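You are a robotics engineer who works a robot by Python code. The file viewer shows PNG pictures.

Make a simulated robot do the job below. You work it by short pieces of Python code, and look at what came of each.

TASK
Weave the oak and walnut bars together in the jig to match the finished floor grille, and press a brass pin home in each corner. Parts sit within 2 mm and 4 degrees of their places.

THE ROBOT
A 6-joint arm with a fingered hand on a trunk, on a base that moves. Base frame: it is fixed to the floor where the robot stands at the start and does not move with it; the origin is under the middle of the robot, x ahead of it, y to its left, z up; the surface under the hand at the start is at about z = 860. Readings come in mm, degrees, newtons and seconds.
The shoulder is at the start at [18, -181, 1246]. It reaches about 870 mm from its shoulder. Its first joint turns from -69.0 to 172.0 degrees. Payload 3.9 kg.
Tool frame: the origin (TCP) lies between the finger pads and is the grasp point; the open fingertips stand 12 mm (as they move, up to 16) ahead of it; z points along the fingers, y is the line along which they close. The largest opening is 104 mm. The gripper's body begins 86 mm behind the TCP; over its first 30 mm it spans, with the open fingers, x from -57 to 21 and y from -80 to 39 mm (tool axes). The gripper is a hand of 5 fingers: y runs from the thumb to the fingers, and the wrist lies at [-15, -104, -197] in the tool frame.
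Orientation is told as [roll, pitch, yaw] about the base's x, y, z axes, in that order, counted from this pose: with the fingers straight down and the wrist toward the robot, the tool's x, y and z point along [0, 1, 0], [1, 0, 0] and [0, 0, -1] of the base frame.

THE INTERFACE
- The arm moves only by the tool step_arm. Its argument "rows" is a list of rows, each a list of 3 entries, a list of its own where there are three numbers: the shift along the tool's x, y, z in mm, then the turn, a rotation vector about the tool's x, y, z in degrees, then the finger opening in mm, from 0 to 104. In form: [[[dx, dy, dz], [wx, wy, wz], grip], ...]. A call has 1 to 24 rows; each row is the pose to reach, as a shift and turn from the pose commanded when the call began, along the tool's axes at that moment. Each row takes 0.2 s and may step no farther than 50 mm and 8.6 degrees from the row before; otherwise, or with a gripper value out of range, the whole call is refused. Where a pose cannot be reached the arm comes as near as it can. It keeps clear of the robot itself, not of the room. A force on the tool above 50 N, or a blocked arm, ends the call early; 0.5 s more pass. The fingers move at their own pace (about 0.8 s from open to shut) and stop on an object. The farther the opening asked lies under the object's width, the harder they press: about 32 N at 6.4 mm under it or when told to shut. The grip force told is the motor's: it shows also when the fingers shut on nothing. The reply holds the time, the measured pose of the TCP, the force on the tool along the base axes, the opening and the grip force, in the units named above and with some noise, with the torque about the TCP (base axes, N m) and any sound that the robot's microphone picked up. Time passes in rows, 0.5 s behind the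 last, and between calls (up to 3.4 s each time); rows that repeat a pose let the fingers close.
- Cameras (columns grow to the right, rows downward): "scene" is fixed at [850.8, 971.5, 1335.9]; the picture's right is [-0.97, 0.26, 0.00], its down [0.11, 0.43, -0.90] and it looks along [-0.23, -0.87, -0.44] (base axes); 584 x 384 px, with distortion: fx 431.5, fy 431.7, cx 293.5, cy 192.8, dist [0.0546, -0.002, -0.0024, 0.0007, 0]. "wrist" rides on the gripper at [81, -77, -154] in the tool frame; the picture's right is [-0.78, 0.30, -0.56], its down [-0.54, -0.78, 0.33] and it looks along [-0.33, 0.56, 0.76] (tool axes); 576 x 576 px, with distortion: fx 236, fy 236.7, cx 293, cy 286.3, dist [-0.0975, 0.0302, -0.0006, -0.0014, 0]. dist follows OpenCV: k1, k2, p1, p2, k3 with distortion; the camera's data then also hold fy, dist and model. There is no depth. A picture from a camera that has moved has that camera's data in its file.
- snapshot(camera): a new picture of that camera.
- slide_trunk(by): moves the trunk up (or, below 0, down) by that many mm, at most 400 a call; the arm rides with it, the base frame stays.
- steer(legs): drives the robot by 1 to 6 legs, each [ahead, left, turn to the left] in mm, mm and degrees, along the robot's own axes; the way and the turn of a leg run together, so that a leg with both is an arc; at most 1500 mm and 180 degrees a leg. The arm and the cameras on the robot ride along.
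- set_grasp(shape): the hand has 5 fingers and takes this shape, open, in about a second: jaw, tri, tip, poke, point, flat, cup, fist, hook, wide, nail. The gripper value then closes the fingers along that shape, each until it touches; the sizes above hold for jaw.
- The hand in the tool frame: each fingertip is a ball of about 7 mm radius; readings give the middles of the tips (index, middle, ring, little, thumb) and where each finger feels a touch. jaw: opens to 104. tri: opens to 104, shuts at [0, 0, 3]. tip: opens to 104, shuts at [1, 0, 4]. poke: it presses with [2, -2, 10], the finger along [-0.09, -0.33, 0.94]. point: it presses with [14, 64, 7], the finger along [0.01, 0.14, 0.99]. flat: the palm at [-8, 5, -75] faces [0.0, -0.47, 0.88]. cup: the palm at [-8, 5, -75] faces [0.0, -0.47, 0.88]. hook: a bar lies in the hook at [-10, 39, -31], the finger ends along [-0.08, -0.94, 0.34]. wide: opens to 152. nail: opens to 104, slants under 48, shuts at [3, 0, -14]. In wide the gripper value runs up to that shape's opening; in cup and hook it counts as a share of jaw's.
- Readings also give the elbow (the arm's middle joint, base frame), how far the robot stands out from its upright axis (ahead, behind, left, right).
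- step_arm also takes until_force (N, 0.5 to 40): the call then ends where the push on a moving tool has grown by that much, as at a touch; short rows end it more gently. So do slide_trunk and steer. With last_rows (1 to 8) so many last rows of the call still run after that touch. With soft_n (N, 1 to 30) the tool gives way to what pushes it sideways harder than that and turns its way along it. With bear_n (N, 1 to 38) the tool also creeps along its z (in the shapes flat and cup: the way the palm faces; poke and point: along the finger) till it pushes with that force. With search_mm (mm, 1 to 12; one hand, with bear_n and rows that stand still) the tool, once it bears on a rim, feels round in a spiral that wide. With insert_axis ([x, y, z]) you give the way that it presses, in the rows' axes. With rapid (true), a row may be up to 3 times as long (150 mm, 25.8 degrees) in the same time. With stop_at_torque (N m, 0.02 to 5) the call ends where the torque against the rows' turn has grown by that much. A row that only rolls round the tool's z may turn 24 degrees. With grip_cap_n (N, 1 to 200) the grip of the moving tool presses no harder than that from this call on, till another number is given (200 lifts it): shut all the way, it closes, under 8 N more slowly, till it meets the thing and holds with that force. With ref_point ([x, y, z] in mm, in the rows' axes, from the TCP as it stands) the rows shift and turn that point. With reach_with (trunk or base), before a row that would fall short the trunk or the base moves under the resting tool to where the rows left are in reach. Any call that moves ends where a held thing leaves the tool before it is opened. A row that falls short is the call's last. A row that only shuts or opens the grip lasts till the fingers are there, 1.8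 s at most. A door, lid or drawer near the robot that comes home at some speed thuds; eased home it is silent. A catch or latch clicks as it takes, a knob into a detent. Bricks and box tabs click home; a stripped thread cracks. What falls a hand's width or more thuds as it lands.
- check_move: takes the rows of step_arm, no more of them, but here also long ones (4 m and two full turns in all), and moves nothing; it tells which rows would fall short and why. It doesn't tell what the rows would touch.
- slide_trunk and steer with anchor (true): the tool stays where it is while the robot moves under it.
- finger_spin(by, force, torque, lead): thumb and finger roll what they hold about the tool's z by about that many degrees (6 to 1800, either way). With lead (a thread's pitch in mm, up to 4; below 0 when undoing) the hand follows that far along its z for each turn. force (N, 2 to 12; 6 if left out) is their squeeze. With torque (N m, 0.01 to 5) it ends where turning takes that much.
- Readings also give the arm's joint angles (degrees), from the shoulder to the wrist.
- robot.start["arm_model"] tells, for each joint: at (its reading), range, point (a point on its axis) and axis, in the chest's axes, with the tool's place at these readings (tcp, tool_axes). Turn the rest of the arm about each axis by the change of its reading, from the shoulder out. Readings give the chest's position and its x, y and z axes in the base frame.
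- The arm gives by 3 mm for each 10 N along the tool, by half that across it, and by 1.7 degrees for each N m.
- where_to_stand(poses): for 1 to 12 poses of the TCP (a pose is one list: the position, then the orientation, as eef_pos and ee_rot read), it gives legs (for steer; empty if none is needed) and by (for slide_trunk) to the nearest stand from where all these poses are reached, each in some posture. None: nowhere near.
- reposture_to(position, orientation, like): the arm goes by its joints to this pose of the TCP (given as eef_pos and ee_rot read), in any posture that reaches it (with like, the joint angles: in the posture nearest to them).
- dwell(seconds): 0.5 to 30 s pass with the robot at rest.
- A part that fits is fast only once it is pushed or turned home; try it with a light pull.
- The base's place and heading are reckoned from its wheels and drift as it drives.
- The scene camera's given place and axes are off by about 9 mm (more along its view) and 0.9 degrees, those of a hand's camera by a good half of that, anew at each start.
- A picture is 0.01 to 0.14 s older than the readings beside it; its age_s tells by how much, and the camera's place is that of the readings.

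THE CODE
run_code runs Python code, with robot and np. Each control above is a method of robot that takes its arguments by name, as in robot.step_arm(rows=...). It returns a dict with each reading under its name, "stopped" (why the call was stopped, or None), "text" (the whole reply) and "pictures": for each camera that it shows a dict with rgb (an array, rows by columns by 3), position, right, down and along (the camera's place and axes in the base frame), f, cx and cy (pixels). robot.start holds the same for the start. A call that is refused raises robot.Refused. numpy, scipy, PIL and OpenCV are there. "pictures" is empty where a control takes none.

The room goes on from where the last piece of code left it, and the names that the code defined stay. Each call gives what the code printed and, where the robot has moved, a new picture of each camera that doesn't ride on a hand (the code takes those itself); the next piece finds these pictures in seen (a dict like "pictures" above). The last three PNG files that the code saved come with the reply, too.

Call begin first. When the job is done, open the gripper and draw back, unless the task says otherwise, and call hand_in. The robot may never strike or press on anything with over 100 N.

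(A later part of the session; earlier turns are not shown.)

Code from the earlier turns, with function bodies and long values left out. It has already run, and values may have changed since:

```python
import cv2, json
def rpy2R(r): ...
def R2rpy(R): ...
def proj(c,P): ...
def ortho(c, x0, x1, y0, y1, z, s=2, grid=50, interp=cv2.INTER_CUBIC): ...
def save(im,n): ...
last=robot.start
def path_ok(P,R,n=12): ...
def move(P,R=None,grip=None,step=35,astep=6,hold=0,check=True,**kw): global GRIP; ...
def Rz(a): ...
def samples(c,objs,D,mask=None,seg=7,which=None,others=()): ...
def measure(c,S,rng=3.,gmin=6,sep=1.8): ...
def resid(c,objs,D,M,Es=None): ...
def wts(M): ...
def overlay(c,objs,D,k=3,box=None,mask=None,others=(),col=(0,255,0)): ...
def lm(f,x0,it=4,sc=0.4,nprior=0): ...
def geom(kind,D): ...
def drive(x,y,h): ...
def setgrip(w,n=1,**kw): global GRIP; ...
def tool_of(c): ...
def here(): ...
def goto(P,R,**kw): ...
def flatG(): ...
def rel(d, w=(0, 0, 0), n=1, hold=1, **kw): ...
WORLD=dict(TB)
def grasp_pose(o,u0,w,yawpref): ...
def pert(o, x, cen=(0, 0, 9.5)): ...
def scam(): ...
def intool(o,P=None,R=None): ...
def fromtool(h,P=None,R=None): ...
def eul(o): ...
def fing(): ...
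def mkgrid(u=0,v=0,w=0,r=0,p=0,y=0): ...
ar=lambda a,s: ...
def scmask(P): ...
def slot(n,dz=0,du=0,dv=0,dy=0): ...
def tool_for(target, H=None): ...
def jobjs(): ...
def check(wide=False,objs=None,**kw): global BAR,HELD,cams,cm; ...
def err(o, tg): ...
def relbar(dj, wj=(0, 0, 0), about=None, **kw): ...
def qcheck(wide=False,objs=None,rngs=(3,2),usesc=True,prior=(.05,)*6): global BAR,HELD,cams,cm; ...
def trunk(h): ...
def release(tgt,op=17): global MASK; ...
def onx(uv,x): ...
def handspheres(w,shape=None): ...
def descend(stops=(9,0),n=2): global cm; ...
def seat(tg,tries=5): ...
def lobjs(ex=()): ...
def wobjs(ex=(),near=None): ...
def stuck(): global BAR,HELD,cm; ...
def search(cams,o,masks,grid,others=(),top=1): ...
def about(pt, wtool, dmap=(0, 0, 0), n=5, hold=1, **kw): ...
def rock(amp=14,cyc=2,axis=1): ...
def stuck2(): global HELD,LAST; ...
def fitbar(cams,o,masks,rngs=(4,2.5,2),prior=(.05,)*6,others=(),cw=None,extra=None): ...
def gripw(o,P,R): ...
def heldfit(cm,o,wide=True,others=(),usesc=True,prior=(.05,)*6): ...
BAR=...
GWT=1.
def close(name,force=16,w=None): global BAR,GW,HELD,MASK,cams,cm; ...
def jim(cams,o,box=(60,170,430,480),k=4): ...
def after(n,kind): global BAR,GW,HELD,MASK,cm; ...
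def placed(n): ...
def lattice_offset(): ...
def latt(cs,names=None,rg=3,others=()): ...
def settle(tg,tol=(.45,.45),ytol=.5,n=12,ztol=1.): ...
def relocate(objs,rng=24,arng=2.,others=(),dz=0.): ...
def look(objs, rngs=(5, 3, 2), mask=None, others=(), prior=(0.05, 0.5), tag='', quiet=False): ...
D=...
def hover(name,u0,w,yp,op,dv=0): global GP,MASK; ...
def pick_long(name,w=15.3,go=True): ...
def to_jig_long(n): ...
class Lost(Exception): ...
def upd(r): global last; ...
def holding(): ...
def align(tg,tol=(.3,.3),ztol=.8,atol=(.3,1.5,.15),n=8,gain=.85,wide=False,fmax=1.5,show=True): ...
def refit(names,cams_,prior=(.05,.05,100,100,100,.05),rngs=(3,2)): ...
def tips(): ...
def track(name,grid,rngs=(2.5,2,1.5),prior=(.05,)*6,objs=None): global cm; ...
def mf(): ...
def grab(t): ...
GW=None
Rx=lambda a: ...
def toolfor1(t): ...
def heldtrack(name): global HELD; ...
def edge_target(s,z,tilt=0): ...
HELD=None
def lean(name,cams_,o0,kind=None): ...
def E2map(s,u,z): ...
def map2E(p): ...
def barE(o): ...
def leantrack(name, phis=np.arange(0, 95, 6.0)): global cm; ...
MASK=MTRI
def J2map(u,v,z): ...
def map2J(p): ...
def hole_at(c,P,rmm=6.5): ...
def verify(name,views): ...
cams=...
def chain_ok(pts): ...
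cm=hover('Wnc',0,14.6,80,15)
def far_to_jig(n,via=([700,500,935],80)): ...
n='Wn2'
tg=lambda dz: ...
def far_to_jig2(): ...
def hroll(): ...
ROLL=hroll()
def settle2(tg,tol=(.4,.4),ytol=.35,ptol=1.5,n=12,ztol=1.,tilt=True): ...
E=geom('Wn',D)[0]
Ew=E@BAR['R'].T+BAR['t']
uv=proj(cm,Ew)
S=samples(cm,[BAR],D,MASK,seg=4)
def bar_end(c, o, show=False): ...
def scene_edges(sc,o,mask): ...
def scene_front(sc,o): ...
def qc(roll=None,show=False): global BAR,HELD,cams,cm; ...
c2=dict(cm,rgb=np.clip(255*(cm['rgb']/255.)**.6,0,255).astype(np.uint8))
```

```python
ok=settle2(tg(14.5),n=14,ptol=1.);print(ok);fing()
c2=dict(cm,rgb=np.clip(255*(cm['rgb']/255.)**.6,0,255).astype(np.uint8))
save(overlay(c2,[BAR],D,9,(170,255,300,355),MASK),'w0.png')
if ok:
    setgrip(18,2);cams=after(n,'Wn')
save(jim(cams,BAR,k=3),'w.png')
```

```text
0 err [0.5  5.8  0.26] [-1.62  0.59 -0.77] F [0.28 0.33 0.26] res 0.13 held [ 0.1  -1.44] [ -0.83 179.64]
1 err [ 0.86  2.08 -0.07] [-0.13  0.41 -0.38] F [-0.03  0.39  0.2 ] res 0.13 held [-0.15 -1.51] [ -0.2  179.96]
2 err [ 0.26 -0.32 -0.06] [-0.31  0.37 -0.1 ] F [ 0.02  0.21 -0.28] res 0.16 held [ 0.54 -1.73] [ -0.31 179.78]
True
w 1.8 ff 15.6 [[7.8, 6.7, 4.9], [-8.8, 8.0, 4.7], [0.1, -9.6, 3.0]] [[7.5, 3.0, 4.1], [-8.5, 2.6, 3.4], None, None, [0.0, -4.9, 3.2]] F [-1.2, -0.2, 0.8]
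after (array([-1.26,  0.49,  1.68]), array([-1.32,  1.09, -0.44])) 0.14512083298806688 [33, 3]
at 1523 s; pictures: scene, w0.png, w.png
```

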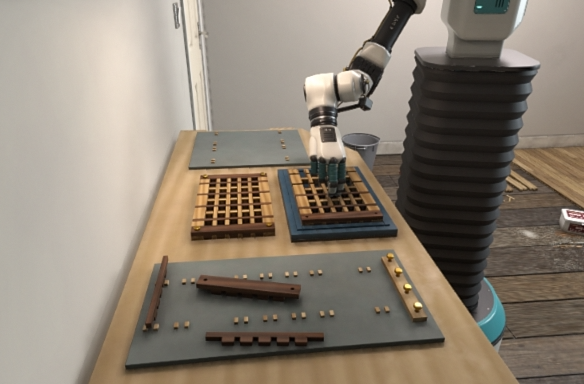

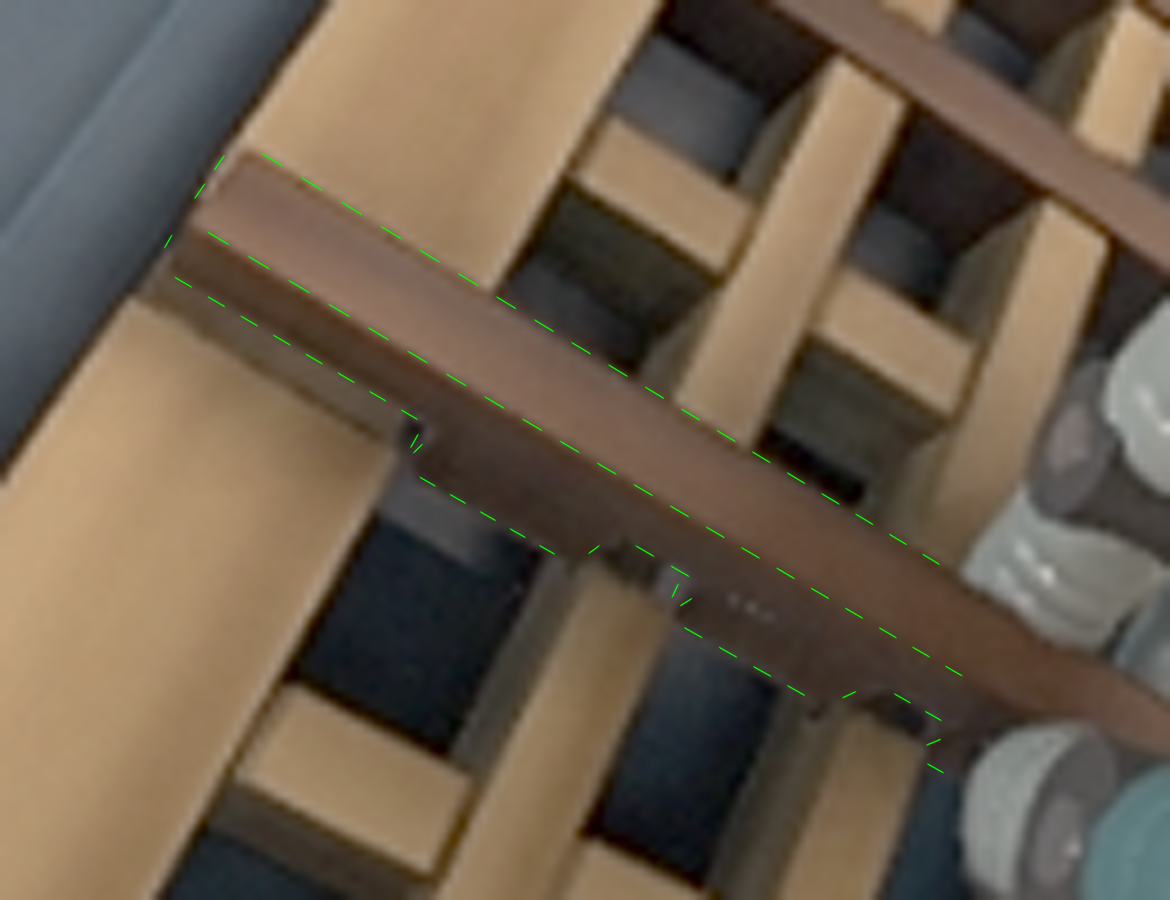

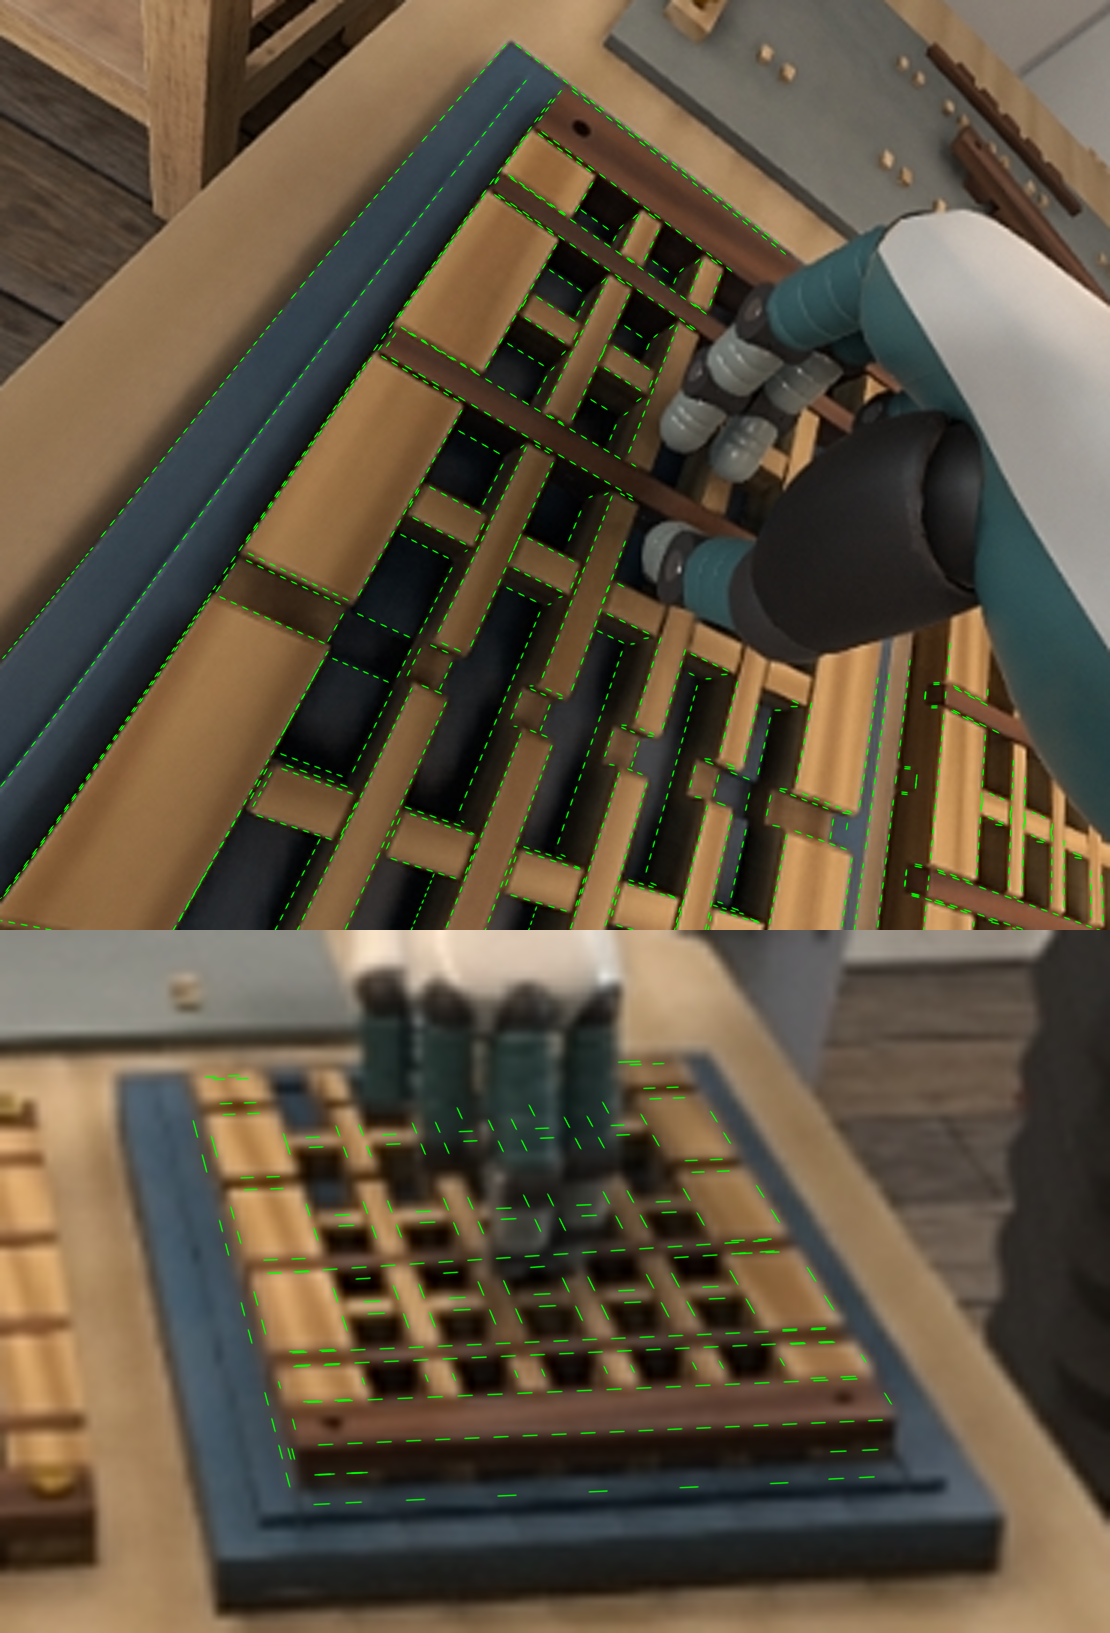

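```python
BAR=tg(0);placed(n)
cs=verify('@Wn2',[([570,110,935],60),([590,190,935],85),([560,140,935],25)])
def to_far(st=(40,215,78),tr=-80):
    # hand kept over the bench all the way
    flatG();bx,by,bh=last['robot x, y, heading']
    move(Rz(bh)@np.array([470,-600,0])+[bx,by,1030],bh,step=25,astep=5)
    print(last['eef_pos'],last['joint angles']);drive(*st);trunk(tr);flatG();print(here()[0],last['joint angles'])
bx,by,bh=last['robot x, y, heading'];print(Rz(bh)@np.array([470,-600,0])+[bx,by,0],Rz(78)@np.array([470,-600,0])+[40,215,0])
print(path_ok(Rz(bh)@np.array([470,-600,0])+[bx,by,1030],rpy2R([0,0,bh])))
```

```text
@Wn2 [30.32 -0.3   0.15] -0.07251728033213567 ends z [np.float64(0.21), np.float64(0.09)] res 0.18 [70, 101, 36]
[695.11   2.     0.  ] [724.61 549.98   0.  ]
(np.float64(3.3475806576719184e-13), np.float64(40.816265549809515), np.float64(1068.1978861296504), array([ 17.16,  60.93,  76.75,  66.13, -64.18, -13.14]))
at 1531 s; pictures: scene
```

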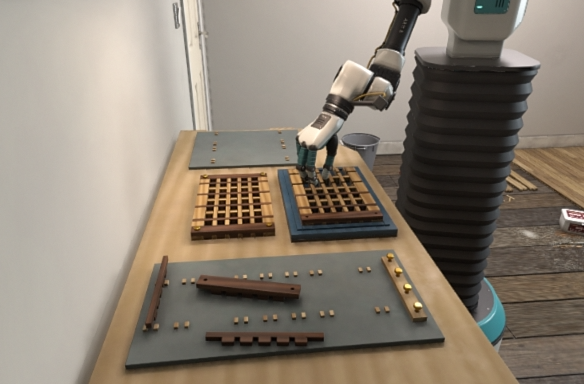

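```python
to_far((38,210,60),0)
cm=hover('Wwb',0,14.3,67,32)
if descend():
    close('Wwb',16)
    rel([0,0,9],n=6);print(mf())
    upd(robot.dwell(seconds=1.));qcheck(True,objs=wobjs());print(HELD['t'],eul(HELD));fing()
save(overlay(cm,[BAR]+wobjs(),D,3,(40,170,430,500),MASK),'w.png')
```

```text
[698.1, 0.6, 1033.0] [16.8, 61.5, 0.0, 78.0, 66.4, -64.6, -12.2]
base [39.2, 201.7, 59.1] None [526.0, 315.0, 291.0, 665.0]
[ 798.87  302.83 1031.88] [17.0, 61.4, 0.0, 77.9, 66.3, -64.7, -12.1]
relocate [-1.5  4.5  0.   0. ] score 3.85 next 2.94
look 751 tool [768.58 430.03 946.71] [-0.1   0.29 66.99] shift [ 2.02  0.45 -2.39] res 0.17 n 214 
look 752 tool [770.01 422.57 914.87] [-0.15  0.35 66.94] shift [-0.46 -0.12 -0.41] res 0.14 n 209 
bar moved [-0.44 -0.05 -0.   -0.   -0.   -0.14] 0.06822743806258495 [56]
servo 2 left [ 0.12 -0.18  0.3 ] [-0.01 -0.18 -0.1 ]
{}
servo 2 left [ 0.31  0.64 -0.23] [ 0.1   0.27 -0.07]
servo 2 left [-0.11 -0.56  0.12] [ 0.06  0.12 -0.05]
w 19.3 ff 3.1 [[9.5, 18.2, 3.2], [-8.9, 18.1, 4.0], [0.5, -17.3, 2.7]] [[9.2, 11.5, 4.1], [-9.2, 12.3, 3.5], None, None, [0.3, -12.0, 3.5]] F [0.0, -0.1, 0.2]
w 17.4 ff 16.2 [[8.6, 16.6, 4.4], [-9.0, 16.8, 3.9], [-0.1, -15.9, 3.0]] [[8.6, 13.7, 4.4], [-9.5, 12.6, 4.1], None, None, [0.1, -10.6, 3.3]] F [-0.6, -0.6, 1.0]
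bar [768.56 424.94 866.67] [ -1.39   0.23 -22.41] res 0.06 [59, 31] sd [0.07 0.07 0.1  0.23 0.11 0.06] w 13.7
was [768.34 423.66 866.3 ] [ -0.    -0.   -23.13] held [ 0.22  0.65 17.33] [178.66  -0.34 179.33]
[ 0.   1.5 -0.4]
[ 0.22  0.62 17.2 ] [178.7   -0.45 179.35]
w 17.3 ff 16.1 [[8.6, 16.6, 4.4], [-7.7, 17.0, 4.1], [-0.1, -15.9, 3.0]] [[8.6, 11.9, 4.0], [-8.4, 13.0, 4.5], None, None, [0.1, -10.7, 2.5]] F [0.4, 0.8, -0.8]
at 1560 s; pictures: scene, w.png
```

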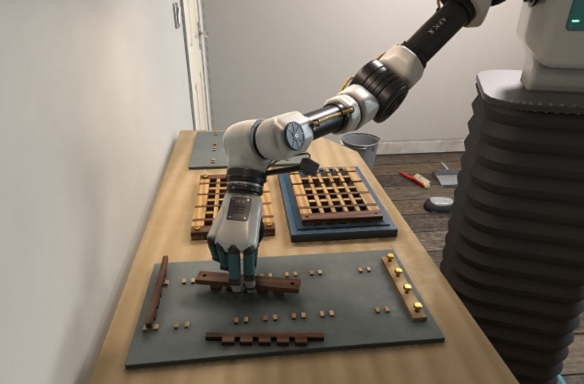

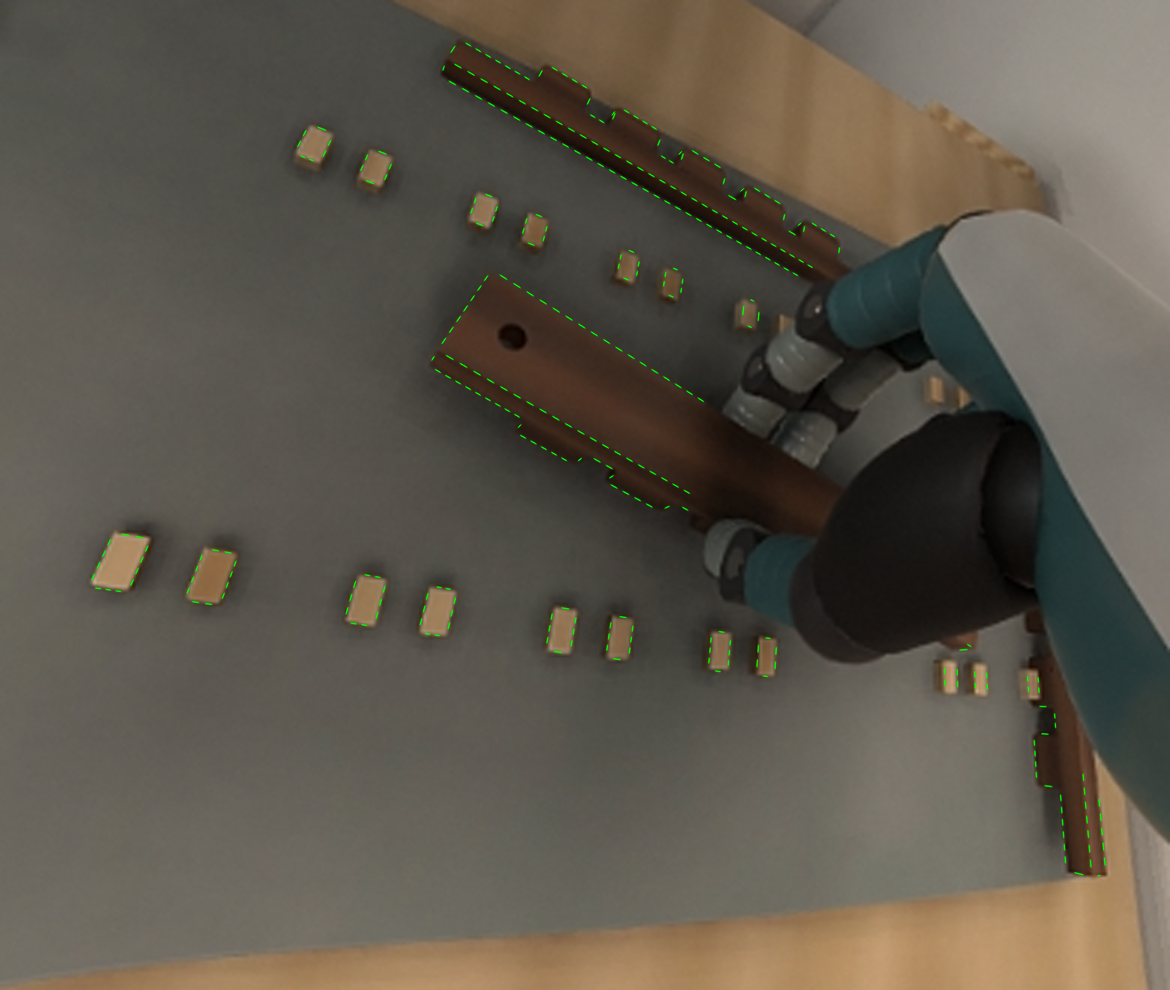

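```python
def bar_end(c,o,show=False):
    s=1 if (c['position']-o['t'])@o['R'][:,0]>0 else -1
    us=np.arange(68 if o['kind'][1]=='n' else 79,97,.2)*s;pts=np.stack([np.c_[us,0*us+v,0*us+19.03] for v in((-1.5,0,1.5) if o['kind'][1]=='n' else (-8,-6,6,8))])@o['R'].T+o['t']
    uv=proj(c,pts).astype(np.float32);I=cv2.remap(cv2.GaussianBlur(c['rgb'].astype(np.float32),(0,0),.5),uv[...,0],uv[...,1],cv2.INTER_CUBIC).mean(0)
    g=np.linalg.norm(I[4:]-I[:-4],axis=1);thr=max(9,.2*g.max())
    for j in range(1,len(g)-1):
        if g[j]>thr and g[j]>=g[j-1] and g[j]>g[j+1]: break
    f=np.clip(.5*(g[j-1]-g[j+1])/min(g[j-1]-2*g[j]+g[j+1],-1e-6),-1,1);ue=us[j+2]+f*.2*s
    if show: print('end',ue,g[j],g.max())
    P=o['t']+o['R']@[ue,0,19.03];q=proj(c,P);t=proj(c,P+o['R'][:,1])-q;t/=np.linalg.norm(t)
    return s,ue,q,np.array([-t[1],t[0]])
n='Ww0';du,dv=-.15,-.38
tg=lambda dz:slot(n,dz,du,dv)
rel([0,0,20],n=5);rel([0,0,40],n=5);flatG()
drive(-44,-310,70);flatG();print(here()[0],R2rpy(here()[1]))
P,R=tool_for(tg(55));print(R2rpy(R),chain_ok([(P,R),(P-[0,0,42],R)]));goto(P,R,step=20,astep=4)
relocate(jobjs(),others=[fromtool(HELD)]);check(True,rngs=(3,2));fing();ROLL=hroll();print(ROLL)
qc(ROLL,True);print(HELD['t'],eul(HELD))
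d,w=err(BAR,tg(25));relbar(d,w*.8,n=8)
settle2(tg(24),tol=(.6,.6),ytol=.5,n=6,ztol=1.5)
def holeu():
    h=hole_at(cm,BAR['t']+BAR['R']@[73*bar_end(cm,BAR)[0],0,19.03]);return (h-BAR['t'])@BAR['R']
print('hole',holeu())
save(jim(cams,BAR,k=3),'w.png')
```

```text
base [-53.4, -307.5, 70.2] None [607.0, 286.0, 295.0, 593.0]
[623.58  45.15 953.92] [ 0.5  -0.6  77.75]
[-0.43 -1.31 81.66] [(np.float64(0.0), 44, [4.0, 45.0, 100.0, 49.0, -63.0, -5.0]), (np.float64(0.0), 44, [4.0, 40.0, 95.0, 47.0, -60.0, -10.0])]
relocate [ 1.5 -9.   0.   0. ] score 4.23 next 3.86
look 765 tool [513.01  -5.28 951.65] [-0.44 -1.43 81.83] shift [0.29 0.17 0.15] res 0.17 n 383 
look 766 tool [513.02  -5.25 951.72] [-0.43 -1.41 81.83] shift [0.01 0.03 0.07] res 0.18 n 394 
bar [511.96  -4.39 934.32] [ 0.58 -1.41 -7.59] res 0.09 [56, 21] sd [0.05 0.08 0.13 0.24 0.17 0.09] w 13.8
   held [ 1.3   0.27 17.41] [179.17   0.96 179.38]
w 16.2 ff 16.4 [[9.7, 16.1, 4.3], [-8.9, 16.4, 3.5], [-0.4, -18.2, 3.1]] [[9.0, 12.2, 3.9], [-8.5, 12.0, 4.6], None, None, [-0.3, -11.8, 3.3]] F [0.0, 0.3, -0.9]
0.8306930289251775
end -83.5429792501033 32.000362 72.0305
end -85.07398629188546 35.909023 80.522736
end -84.8748557820917 32.450943 82.143326
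end -84.98895652685323 33.614635 81.298706
53 scene res [ 0.04  0.89 -0.64 -0.52  0.23  0.27  0.15 -0.15 -0.17 -0.1 ] mean 1.1123501913193081 sd [0.04 0.11 0.17 0.06 0.12 0.09]
[ 0.13  0.55 17.96] [179.14  -0.4  178.77]
0 err [ 1.82  1.44 -1.47] [-0.43 -0.05  0.52] F [ 0.41  0.28 -0.37] res 0.10 held [-0.1  0.3] [ -0.72 179.51]
1 err [-0.08 -0.45  0.39] [-0.46 -0.08  0.5 ] F [ 0.13  0.01 -0.33] res 0.09 held [-0.02  0.36] [ -0.73 179.49]
2 err [-0.3  -0.1  -0.14] [-0.7  -0.11 -0.86] F [ 0.05 -0.04 -0.16] res 0.10 held [-0.09  0.18] [ -0.92 178.64]
3 err [ 0.16  0.64 -0.52] [-0.17 -0.1  -0.31] F [-0.02 -0.12 -0.53] res 0.08 held [-0.51  0.19] [ -0.84 178.68]
4 err [ 0.09  0.64 -0.55] [-0.15 -0.11 -0.33] F [-0.32 -0.41 -0.02] res 0.10 held [-0.51  0.21] [ -0.82 178.66]
5 err [-0.41 -0.5   0.13] [ 0.15 -0.18 -0.29] F [ 0.02  0.03 -0.5 ] res 0.09 held [-0.24  0.26] [ -0.52 178.7 ]
hole [-73.09  -0.01  19.03]
at 1579 s; pictures: scene, w.png
```

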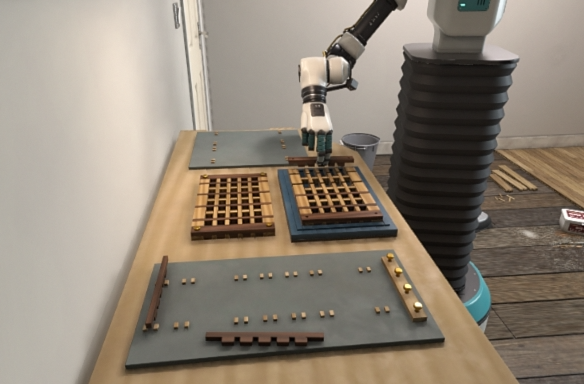

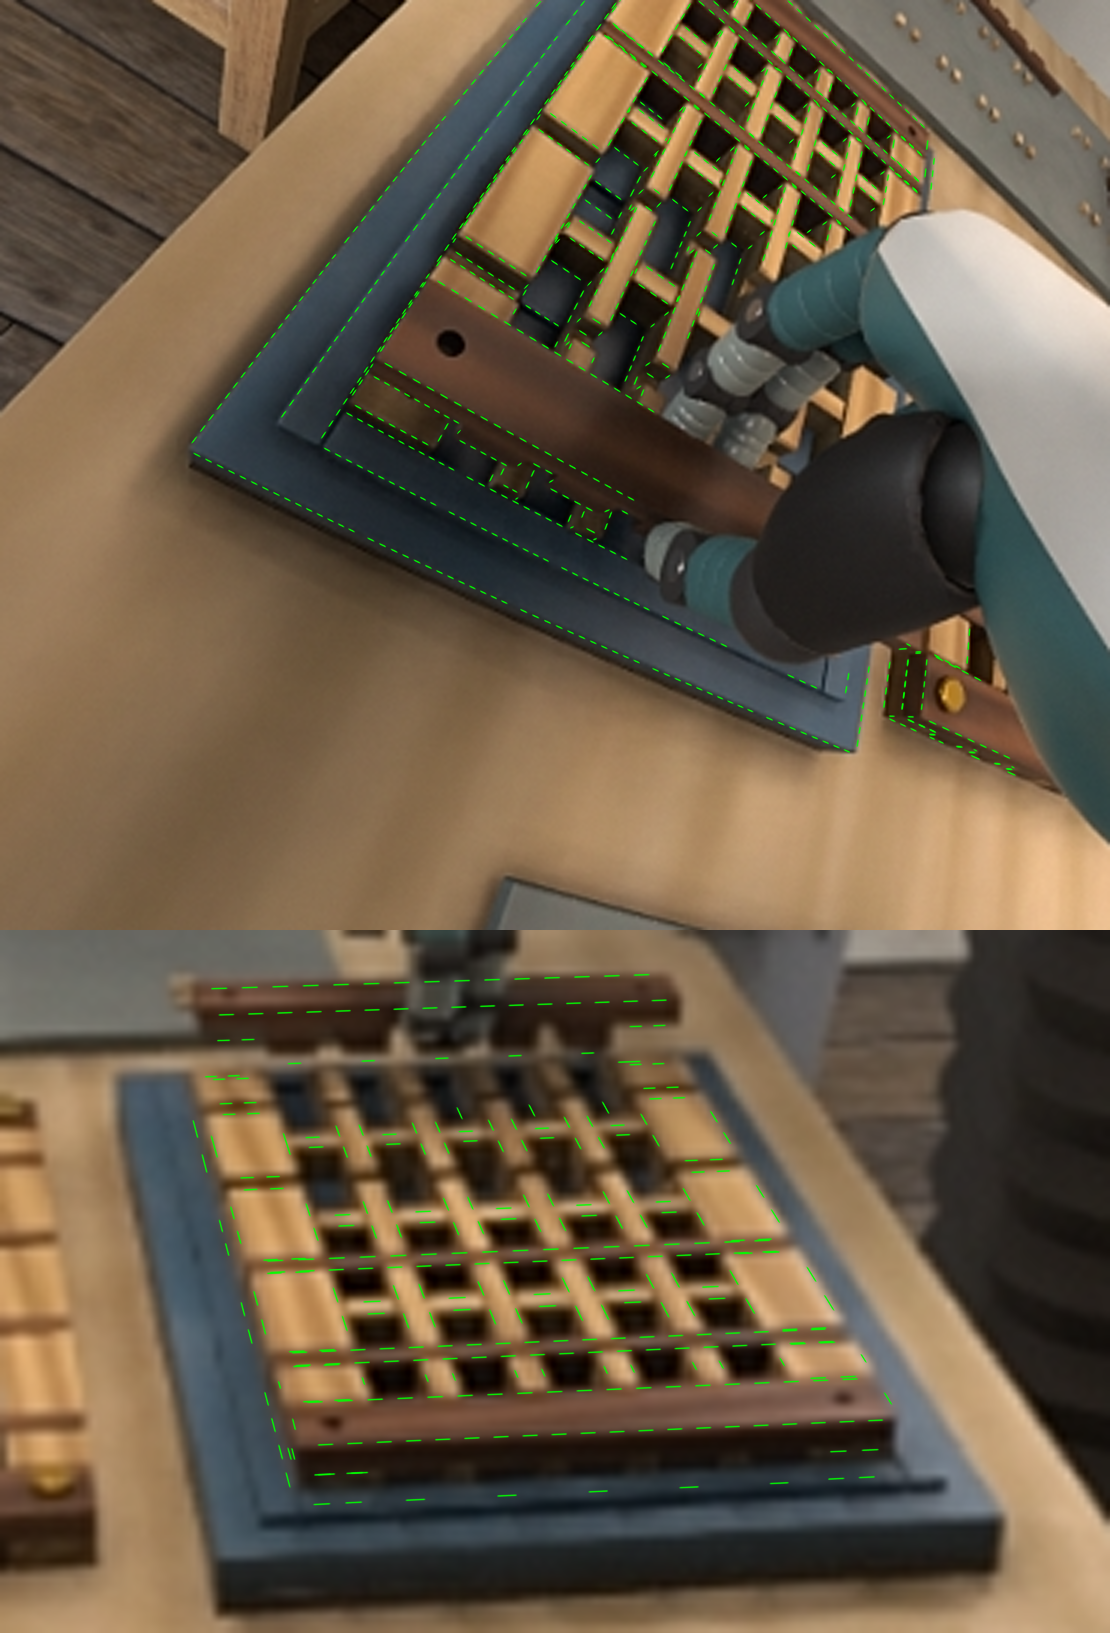

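```python
d,w=err(BAR,tg(15));relbar([d[0]*.7,d[1]*.7,d[2]],[0,0,w[2]*.5],until_force=2,n=6);print(last['stopped'],last['force'])
ok=settle2(tg(14.5),n=14,ptol=1.,tol=(.35,.35),ytol=.3);print(ok,'hole',holeu());fing()
if ok and abs(abs(holeu()[0])-73.1)<.5:
    setgrip(31,2);cams=after(n,'Ww')
save(jim(cams,BAR,k=3),'w.png')
```

```text
None [-0.2, -0.3, 0.0]
0 err [ 0.64 -0.71 -0.41] [ 0.21 -0.18  1.03] F [-0.21 -0.22 -0.65] res 0.08 held [0.01 0.21] [  -0.41 -179.97]
1 err [ 0.21 -0.42 -0.05] [ 0.2  -0.15 -0.08] F [-0.49 -0.04 -0.73] res 0.06 held [0.01 0.02] [ -0.33 179.41]
2 err [ 0.17 -0.45 -0.1 ] [ 0.26 -0.15 -0.07] F [ 0.29  0.05 -0.16] res 0.06 held [-0.01  0.02] [ -0.27 179.43]
3 err [ 0.17 -0.42 -0.1 ] [ 0.24 -0.16 -0.07] F [ 0.07 -0.22 -0.52] res 0.06 held [0.   0.02] [ -0.28 179.43]
4 err [ 0.79 -0.17  0.45] [ 0.11 -0.1  -0.13] F [-0.01  0.16  0.76] res 0.08 held [0.67 0.05] [ -0.41 179.37]
5 err [ 0.69 -0.13  0.12] [ 0.06 -0.13 -0.71] F [-0.15  0.02 -0.01] res 0.06 held [ 0.88 -0.02] [ -0.48 178.8 ]
6 err [-0.1   0.71 -0.55] [-0.15 -0.18 -0.03] F [-0.28 -0.27 -0.67] res 0.05 held [-0.43 -0.12] [ -0.64 178.95]
7 err [ 0.06 -0.37 -0.09] [-0.07 -0.16 -0.2 ] F [-0.21 -0.38 -0.52] res 0.06 held [-0.1  -0.09] [ -0.52 178.82]
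8 err [-0.02  1.01 -0.37] [-0.09 -0.19 -0.06] F [-0.07 -0.41 -0.53] res 0.06 held [-0.31 -0.13] [ -0.55 178.94]
9 err [-0.38 -0.37 -0.59] [-0.07 -0.2  -0.09] F [-0.02 -0.24 -0.61] res 0.09 held [ 0.06 -0.07] [ -0.5  178.91]
10 err [-0.38 -0.32  0.19] [ 0.07 -0.21  0.01] F [-0.34 -0.26 -0.46] res 0.08 held [ 0.05 -0.17] [ -0.37 178.99]
11 err [-0.43 -0.31  0.2 ] [ 0.05 -0.21  0.01] F [-0.48 -0.43 -0.56] res 0.09 held [ 0.07 -0.18] [ -0.4  179.01]
12 err [ 0.18 -0.46  0.  ] [-0.04 -0.22  0.74] F [-0.11  0.33 -0.47] res 0.09 held [0.29 0.  ] [ -0.48 179.75]
13 err [-0.13 -0.33 -0.18] [-0.18 -0.23  0.22] F [-0.23 -0.26 -0.33] res 0.09 held [ 0.31 -0.  ] [ -0.55 179.73]
True hole [-72.65   0.22  19.03]
w 16.6 ff 16.1 [[8.5, 16.8, 4.3], [-8.8, 16.3, 3.7], [0.6, -17.5, 3.1]] [[9.1, 12.2, 3.7], [-8.7, 11.6, 3.6], None, None, [0.4, -11.7, 3.3]] F [0.4, -0.1, -0.5]
after (array([ 1.24,  0.01, -4.42]), array([2.51, 0.97, 1.04])) 0.12991405192962446 [51, 14]
at 1597 s; pictures: scene, w.png
```

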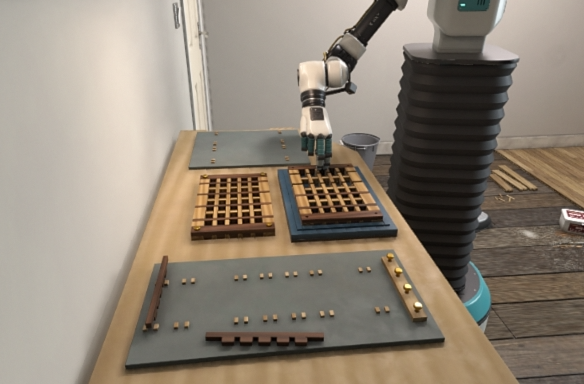

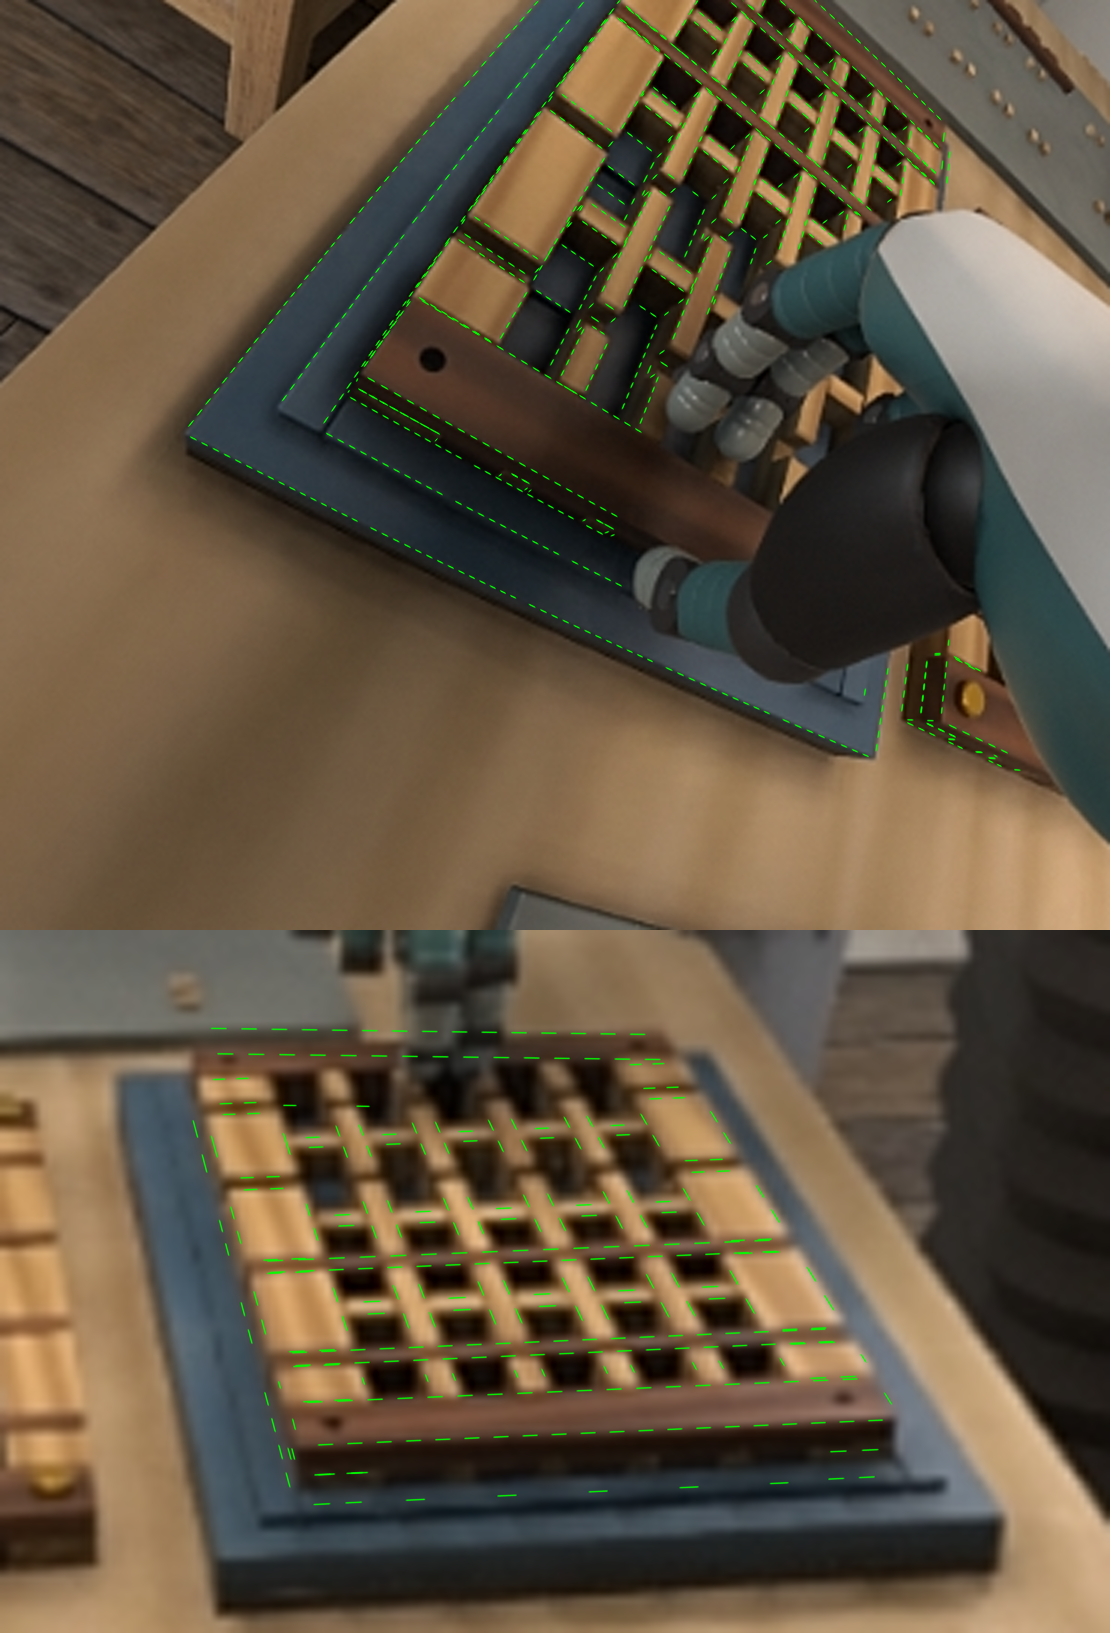

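```python
BAR=tg(0);placed(n)
cs=verify('@Ww0',[([560,-30,935],70),([600,20,935],85),([560,-10,935],25)])
save(overlay(cs[0],jobjs(),D,3,(20,170,410,500),MASK),'w.png');save(overlay(cs[-1],jobjs(),D,3,(20,170,410,500),MASK),'w2.png')
```

```text
look 789 tool [559.76 -31.37 935.72] [ 0.24  0.31 70.1 ] shift [-0.17 -0.67  1.23] res 0.23 n 602 DOUBTFUL
look 790 tool [598.91  21.4  933.41] [-0.    0.17 84.81] shift [0.58 0.88 0.14] res 0.24 n 744 DOUBTFUL
@Ww0 [-128.35    0.03    1.21] 0.0498576497071781 ends z [np.float64(1.22), np.float64(1.2)] res 0.16 [83, 144, 45]
at 1607 s; pictures: scene, w.png, w2.png
```

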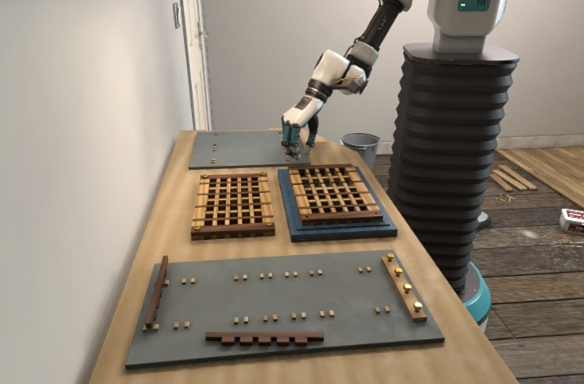

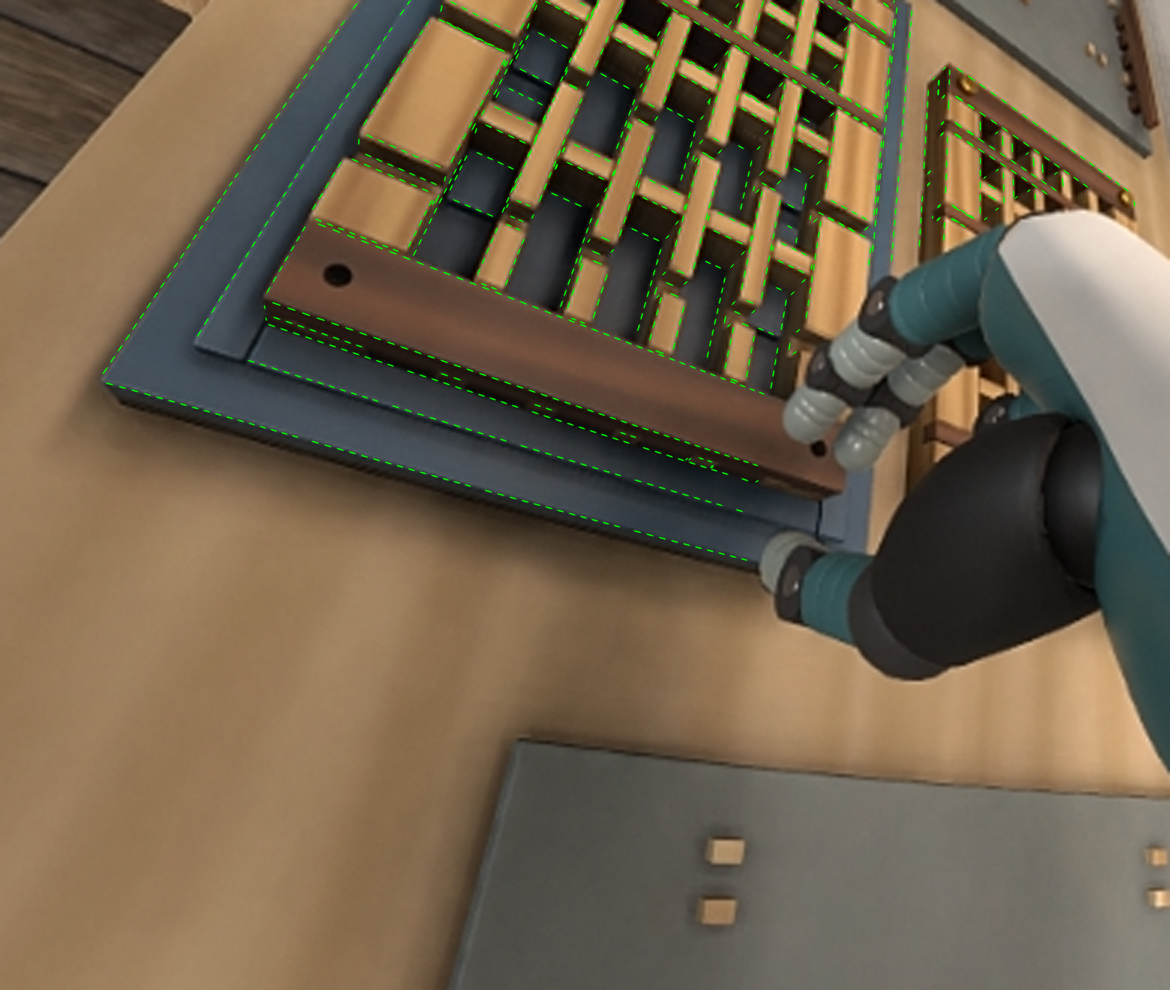

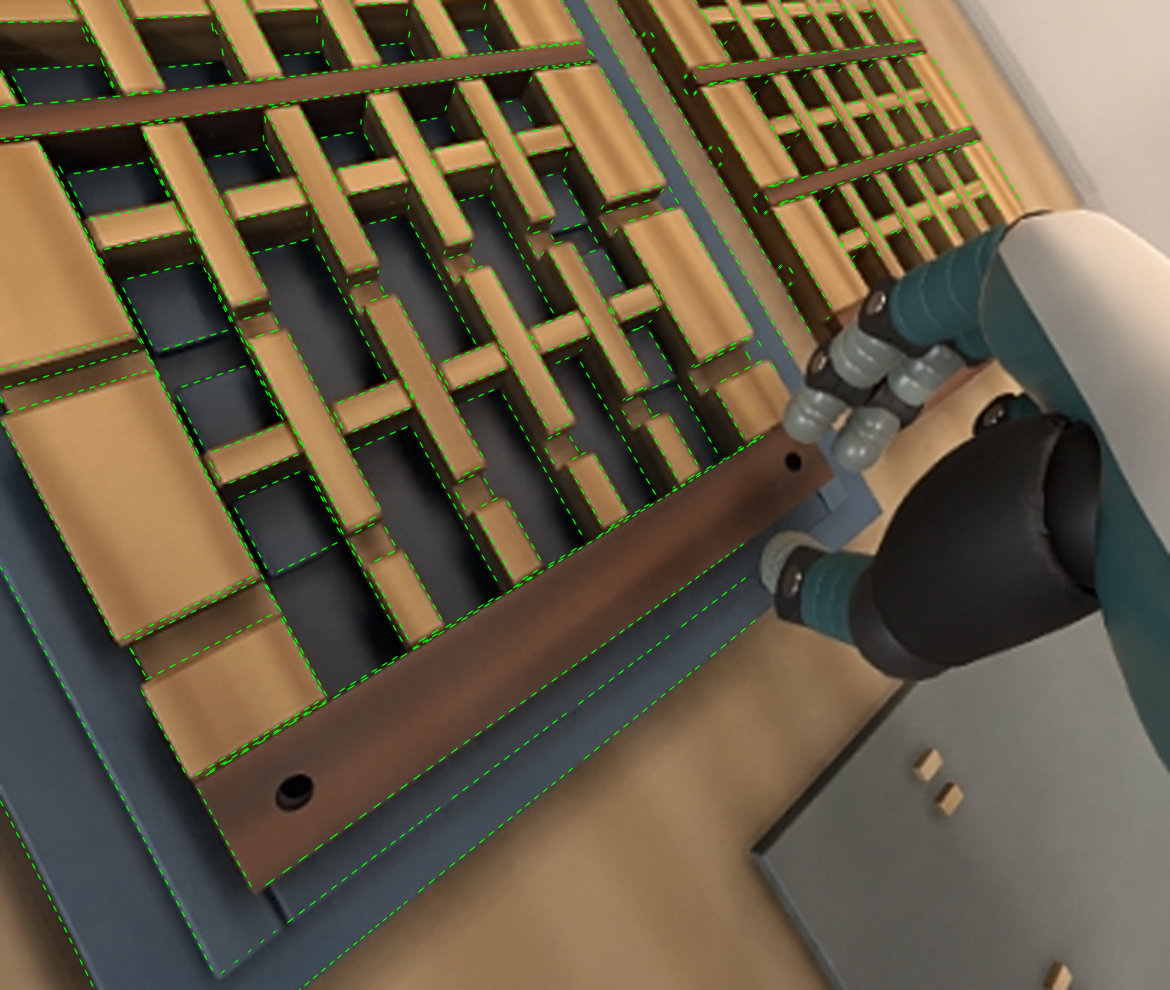

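```python
flatG();bx,by,bh=last['robot x, y, heading']
move(Rz(bh)@np.array([440,-600,0])+[bx,by,1030],bh-40,step=25,astep=5);print(last['eef_pos'],last['joint angles'])
drive(39,205,88);trunk(-80);flatG();print(here()[0],R2rpy(here()[1]),last['joint angles'])
P,R=grasp_pose(WORLD['Wnd'],0,14.3,-8)
print(*chain_ok([([800,450,945],20),([860,398,930],-8),(P+[0,0,30],R),(P,R)]),sep='\n')
```

```text
[660.6, -98.5, 1030.7] [0.5, 64.7, 0.0, 95.6, 37.1, -67.3, 50.1]
base [37.8, 193.0, 87.5] None [487.0, 309.0, 284.0, 658.0]
trunk [43.5, 169.0, 1264.2] None
[656.31 609.78 954.15] [ 0.   -0.2  47.34] [-1.9, 68.1, 0.0, 96.9, 38.7, -65.0, 53.2]
(np.float64(128.8), 41, [-5.0, 71.0, 77.0, 47.0, -70.0, 61.0])
(np.float64(141.8), 27, [-19.0, 78.0, 70.0, 49.0, -64.0, 90.0])
(np.float64(44.8), 27, [9.0, 68.0, 43.0, 35.0, -59.0, 64.0])
(np.float64(0.0), 31, [19.0, 62.0, 33.0, 28.0, -55.0, 59.0])
at 1615 s; pictures: scene
```

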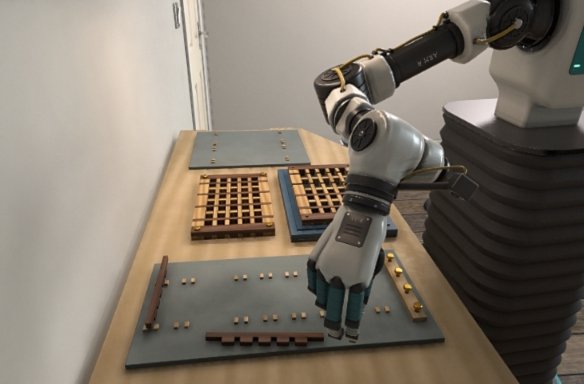

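```python
for pts in ([([790,590,945],20),([880,500,925],-8),(P+[0,0,30],R),(P,R)],[([800,600,945],10),([880,480,925],-8),([895,420,920],-8),(P+[0,0,30],R)]):
    print(*chain_ok(pts),sep='\n');print()
```

```text
(np.float64(0.0), 44, [26.0, 54.0, 61.0, 21.0, -70.0, 48.0])
(np.float64(0.0), 15, [53.0, 52.0, 17.0, -1.0, -58.0, 57.0])
(np.float64(0.0), 18, [9.0, 68.0, 43.0, 35.0, -59.0, 64.0])
(np.float64(0.0), 31, [19.0, 62.0, 33.0, 28.0, -55.0, 59.0])

(np.float64(0.0), 41, [38.0, 48.0, 49.0, 9.0, -71.0, 51.0])
(np.float64(0.0), 33, [35.0, 56.0, 35.0, 12.0, -66.0, 60.0])
(np.float64(0.0), 34, [11.0, 66.0, 48.0, 32.0, -64.0, 67.0])
(np.float64(0.0), 41, [9.0, 68.0, 43.0, 35.0, -59.0, 64.0])
at 1615 s; pictures: none, as the robot has not moved
```

```python
goto([800,600,945],10,step=25,grip=15);goto([875,480,925],-8,step=25);ca=relocate(wobjs(),dz=-2)
goto([893,420,920],-8,step=15);cb=look(wobjs(),rngs=(3,2));cm=cb
save(overlay(cb,wobjs(),D,2,(0,0,576,576),MASK),'w.png')
save(ortho(cb,860,1020,300,640,857.5,s=3,grid=20),'a.png')
```

```text
relocate [ 7.5 -1.5  0.  -0.5] score 3.56 next 3.10
look 793 tool [882.22 478.82 925.33] [ 0.4   0.32 -8.11] shift [-0.63 -0.24 -0.37] res 0.16 n 268 
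look 794 tool [889.83 417.82 917.95] [-0.12 -0.23 -8.31] shift [-0.07 -0.66 -0.31] res 0.17 n 275
at 1622 s; pictures: scene, w.png, a.png
```

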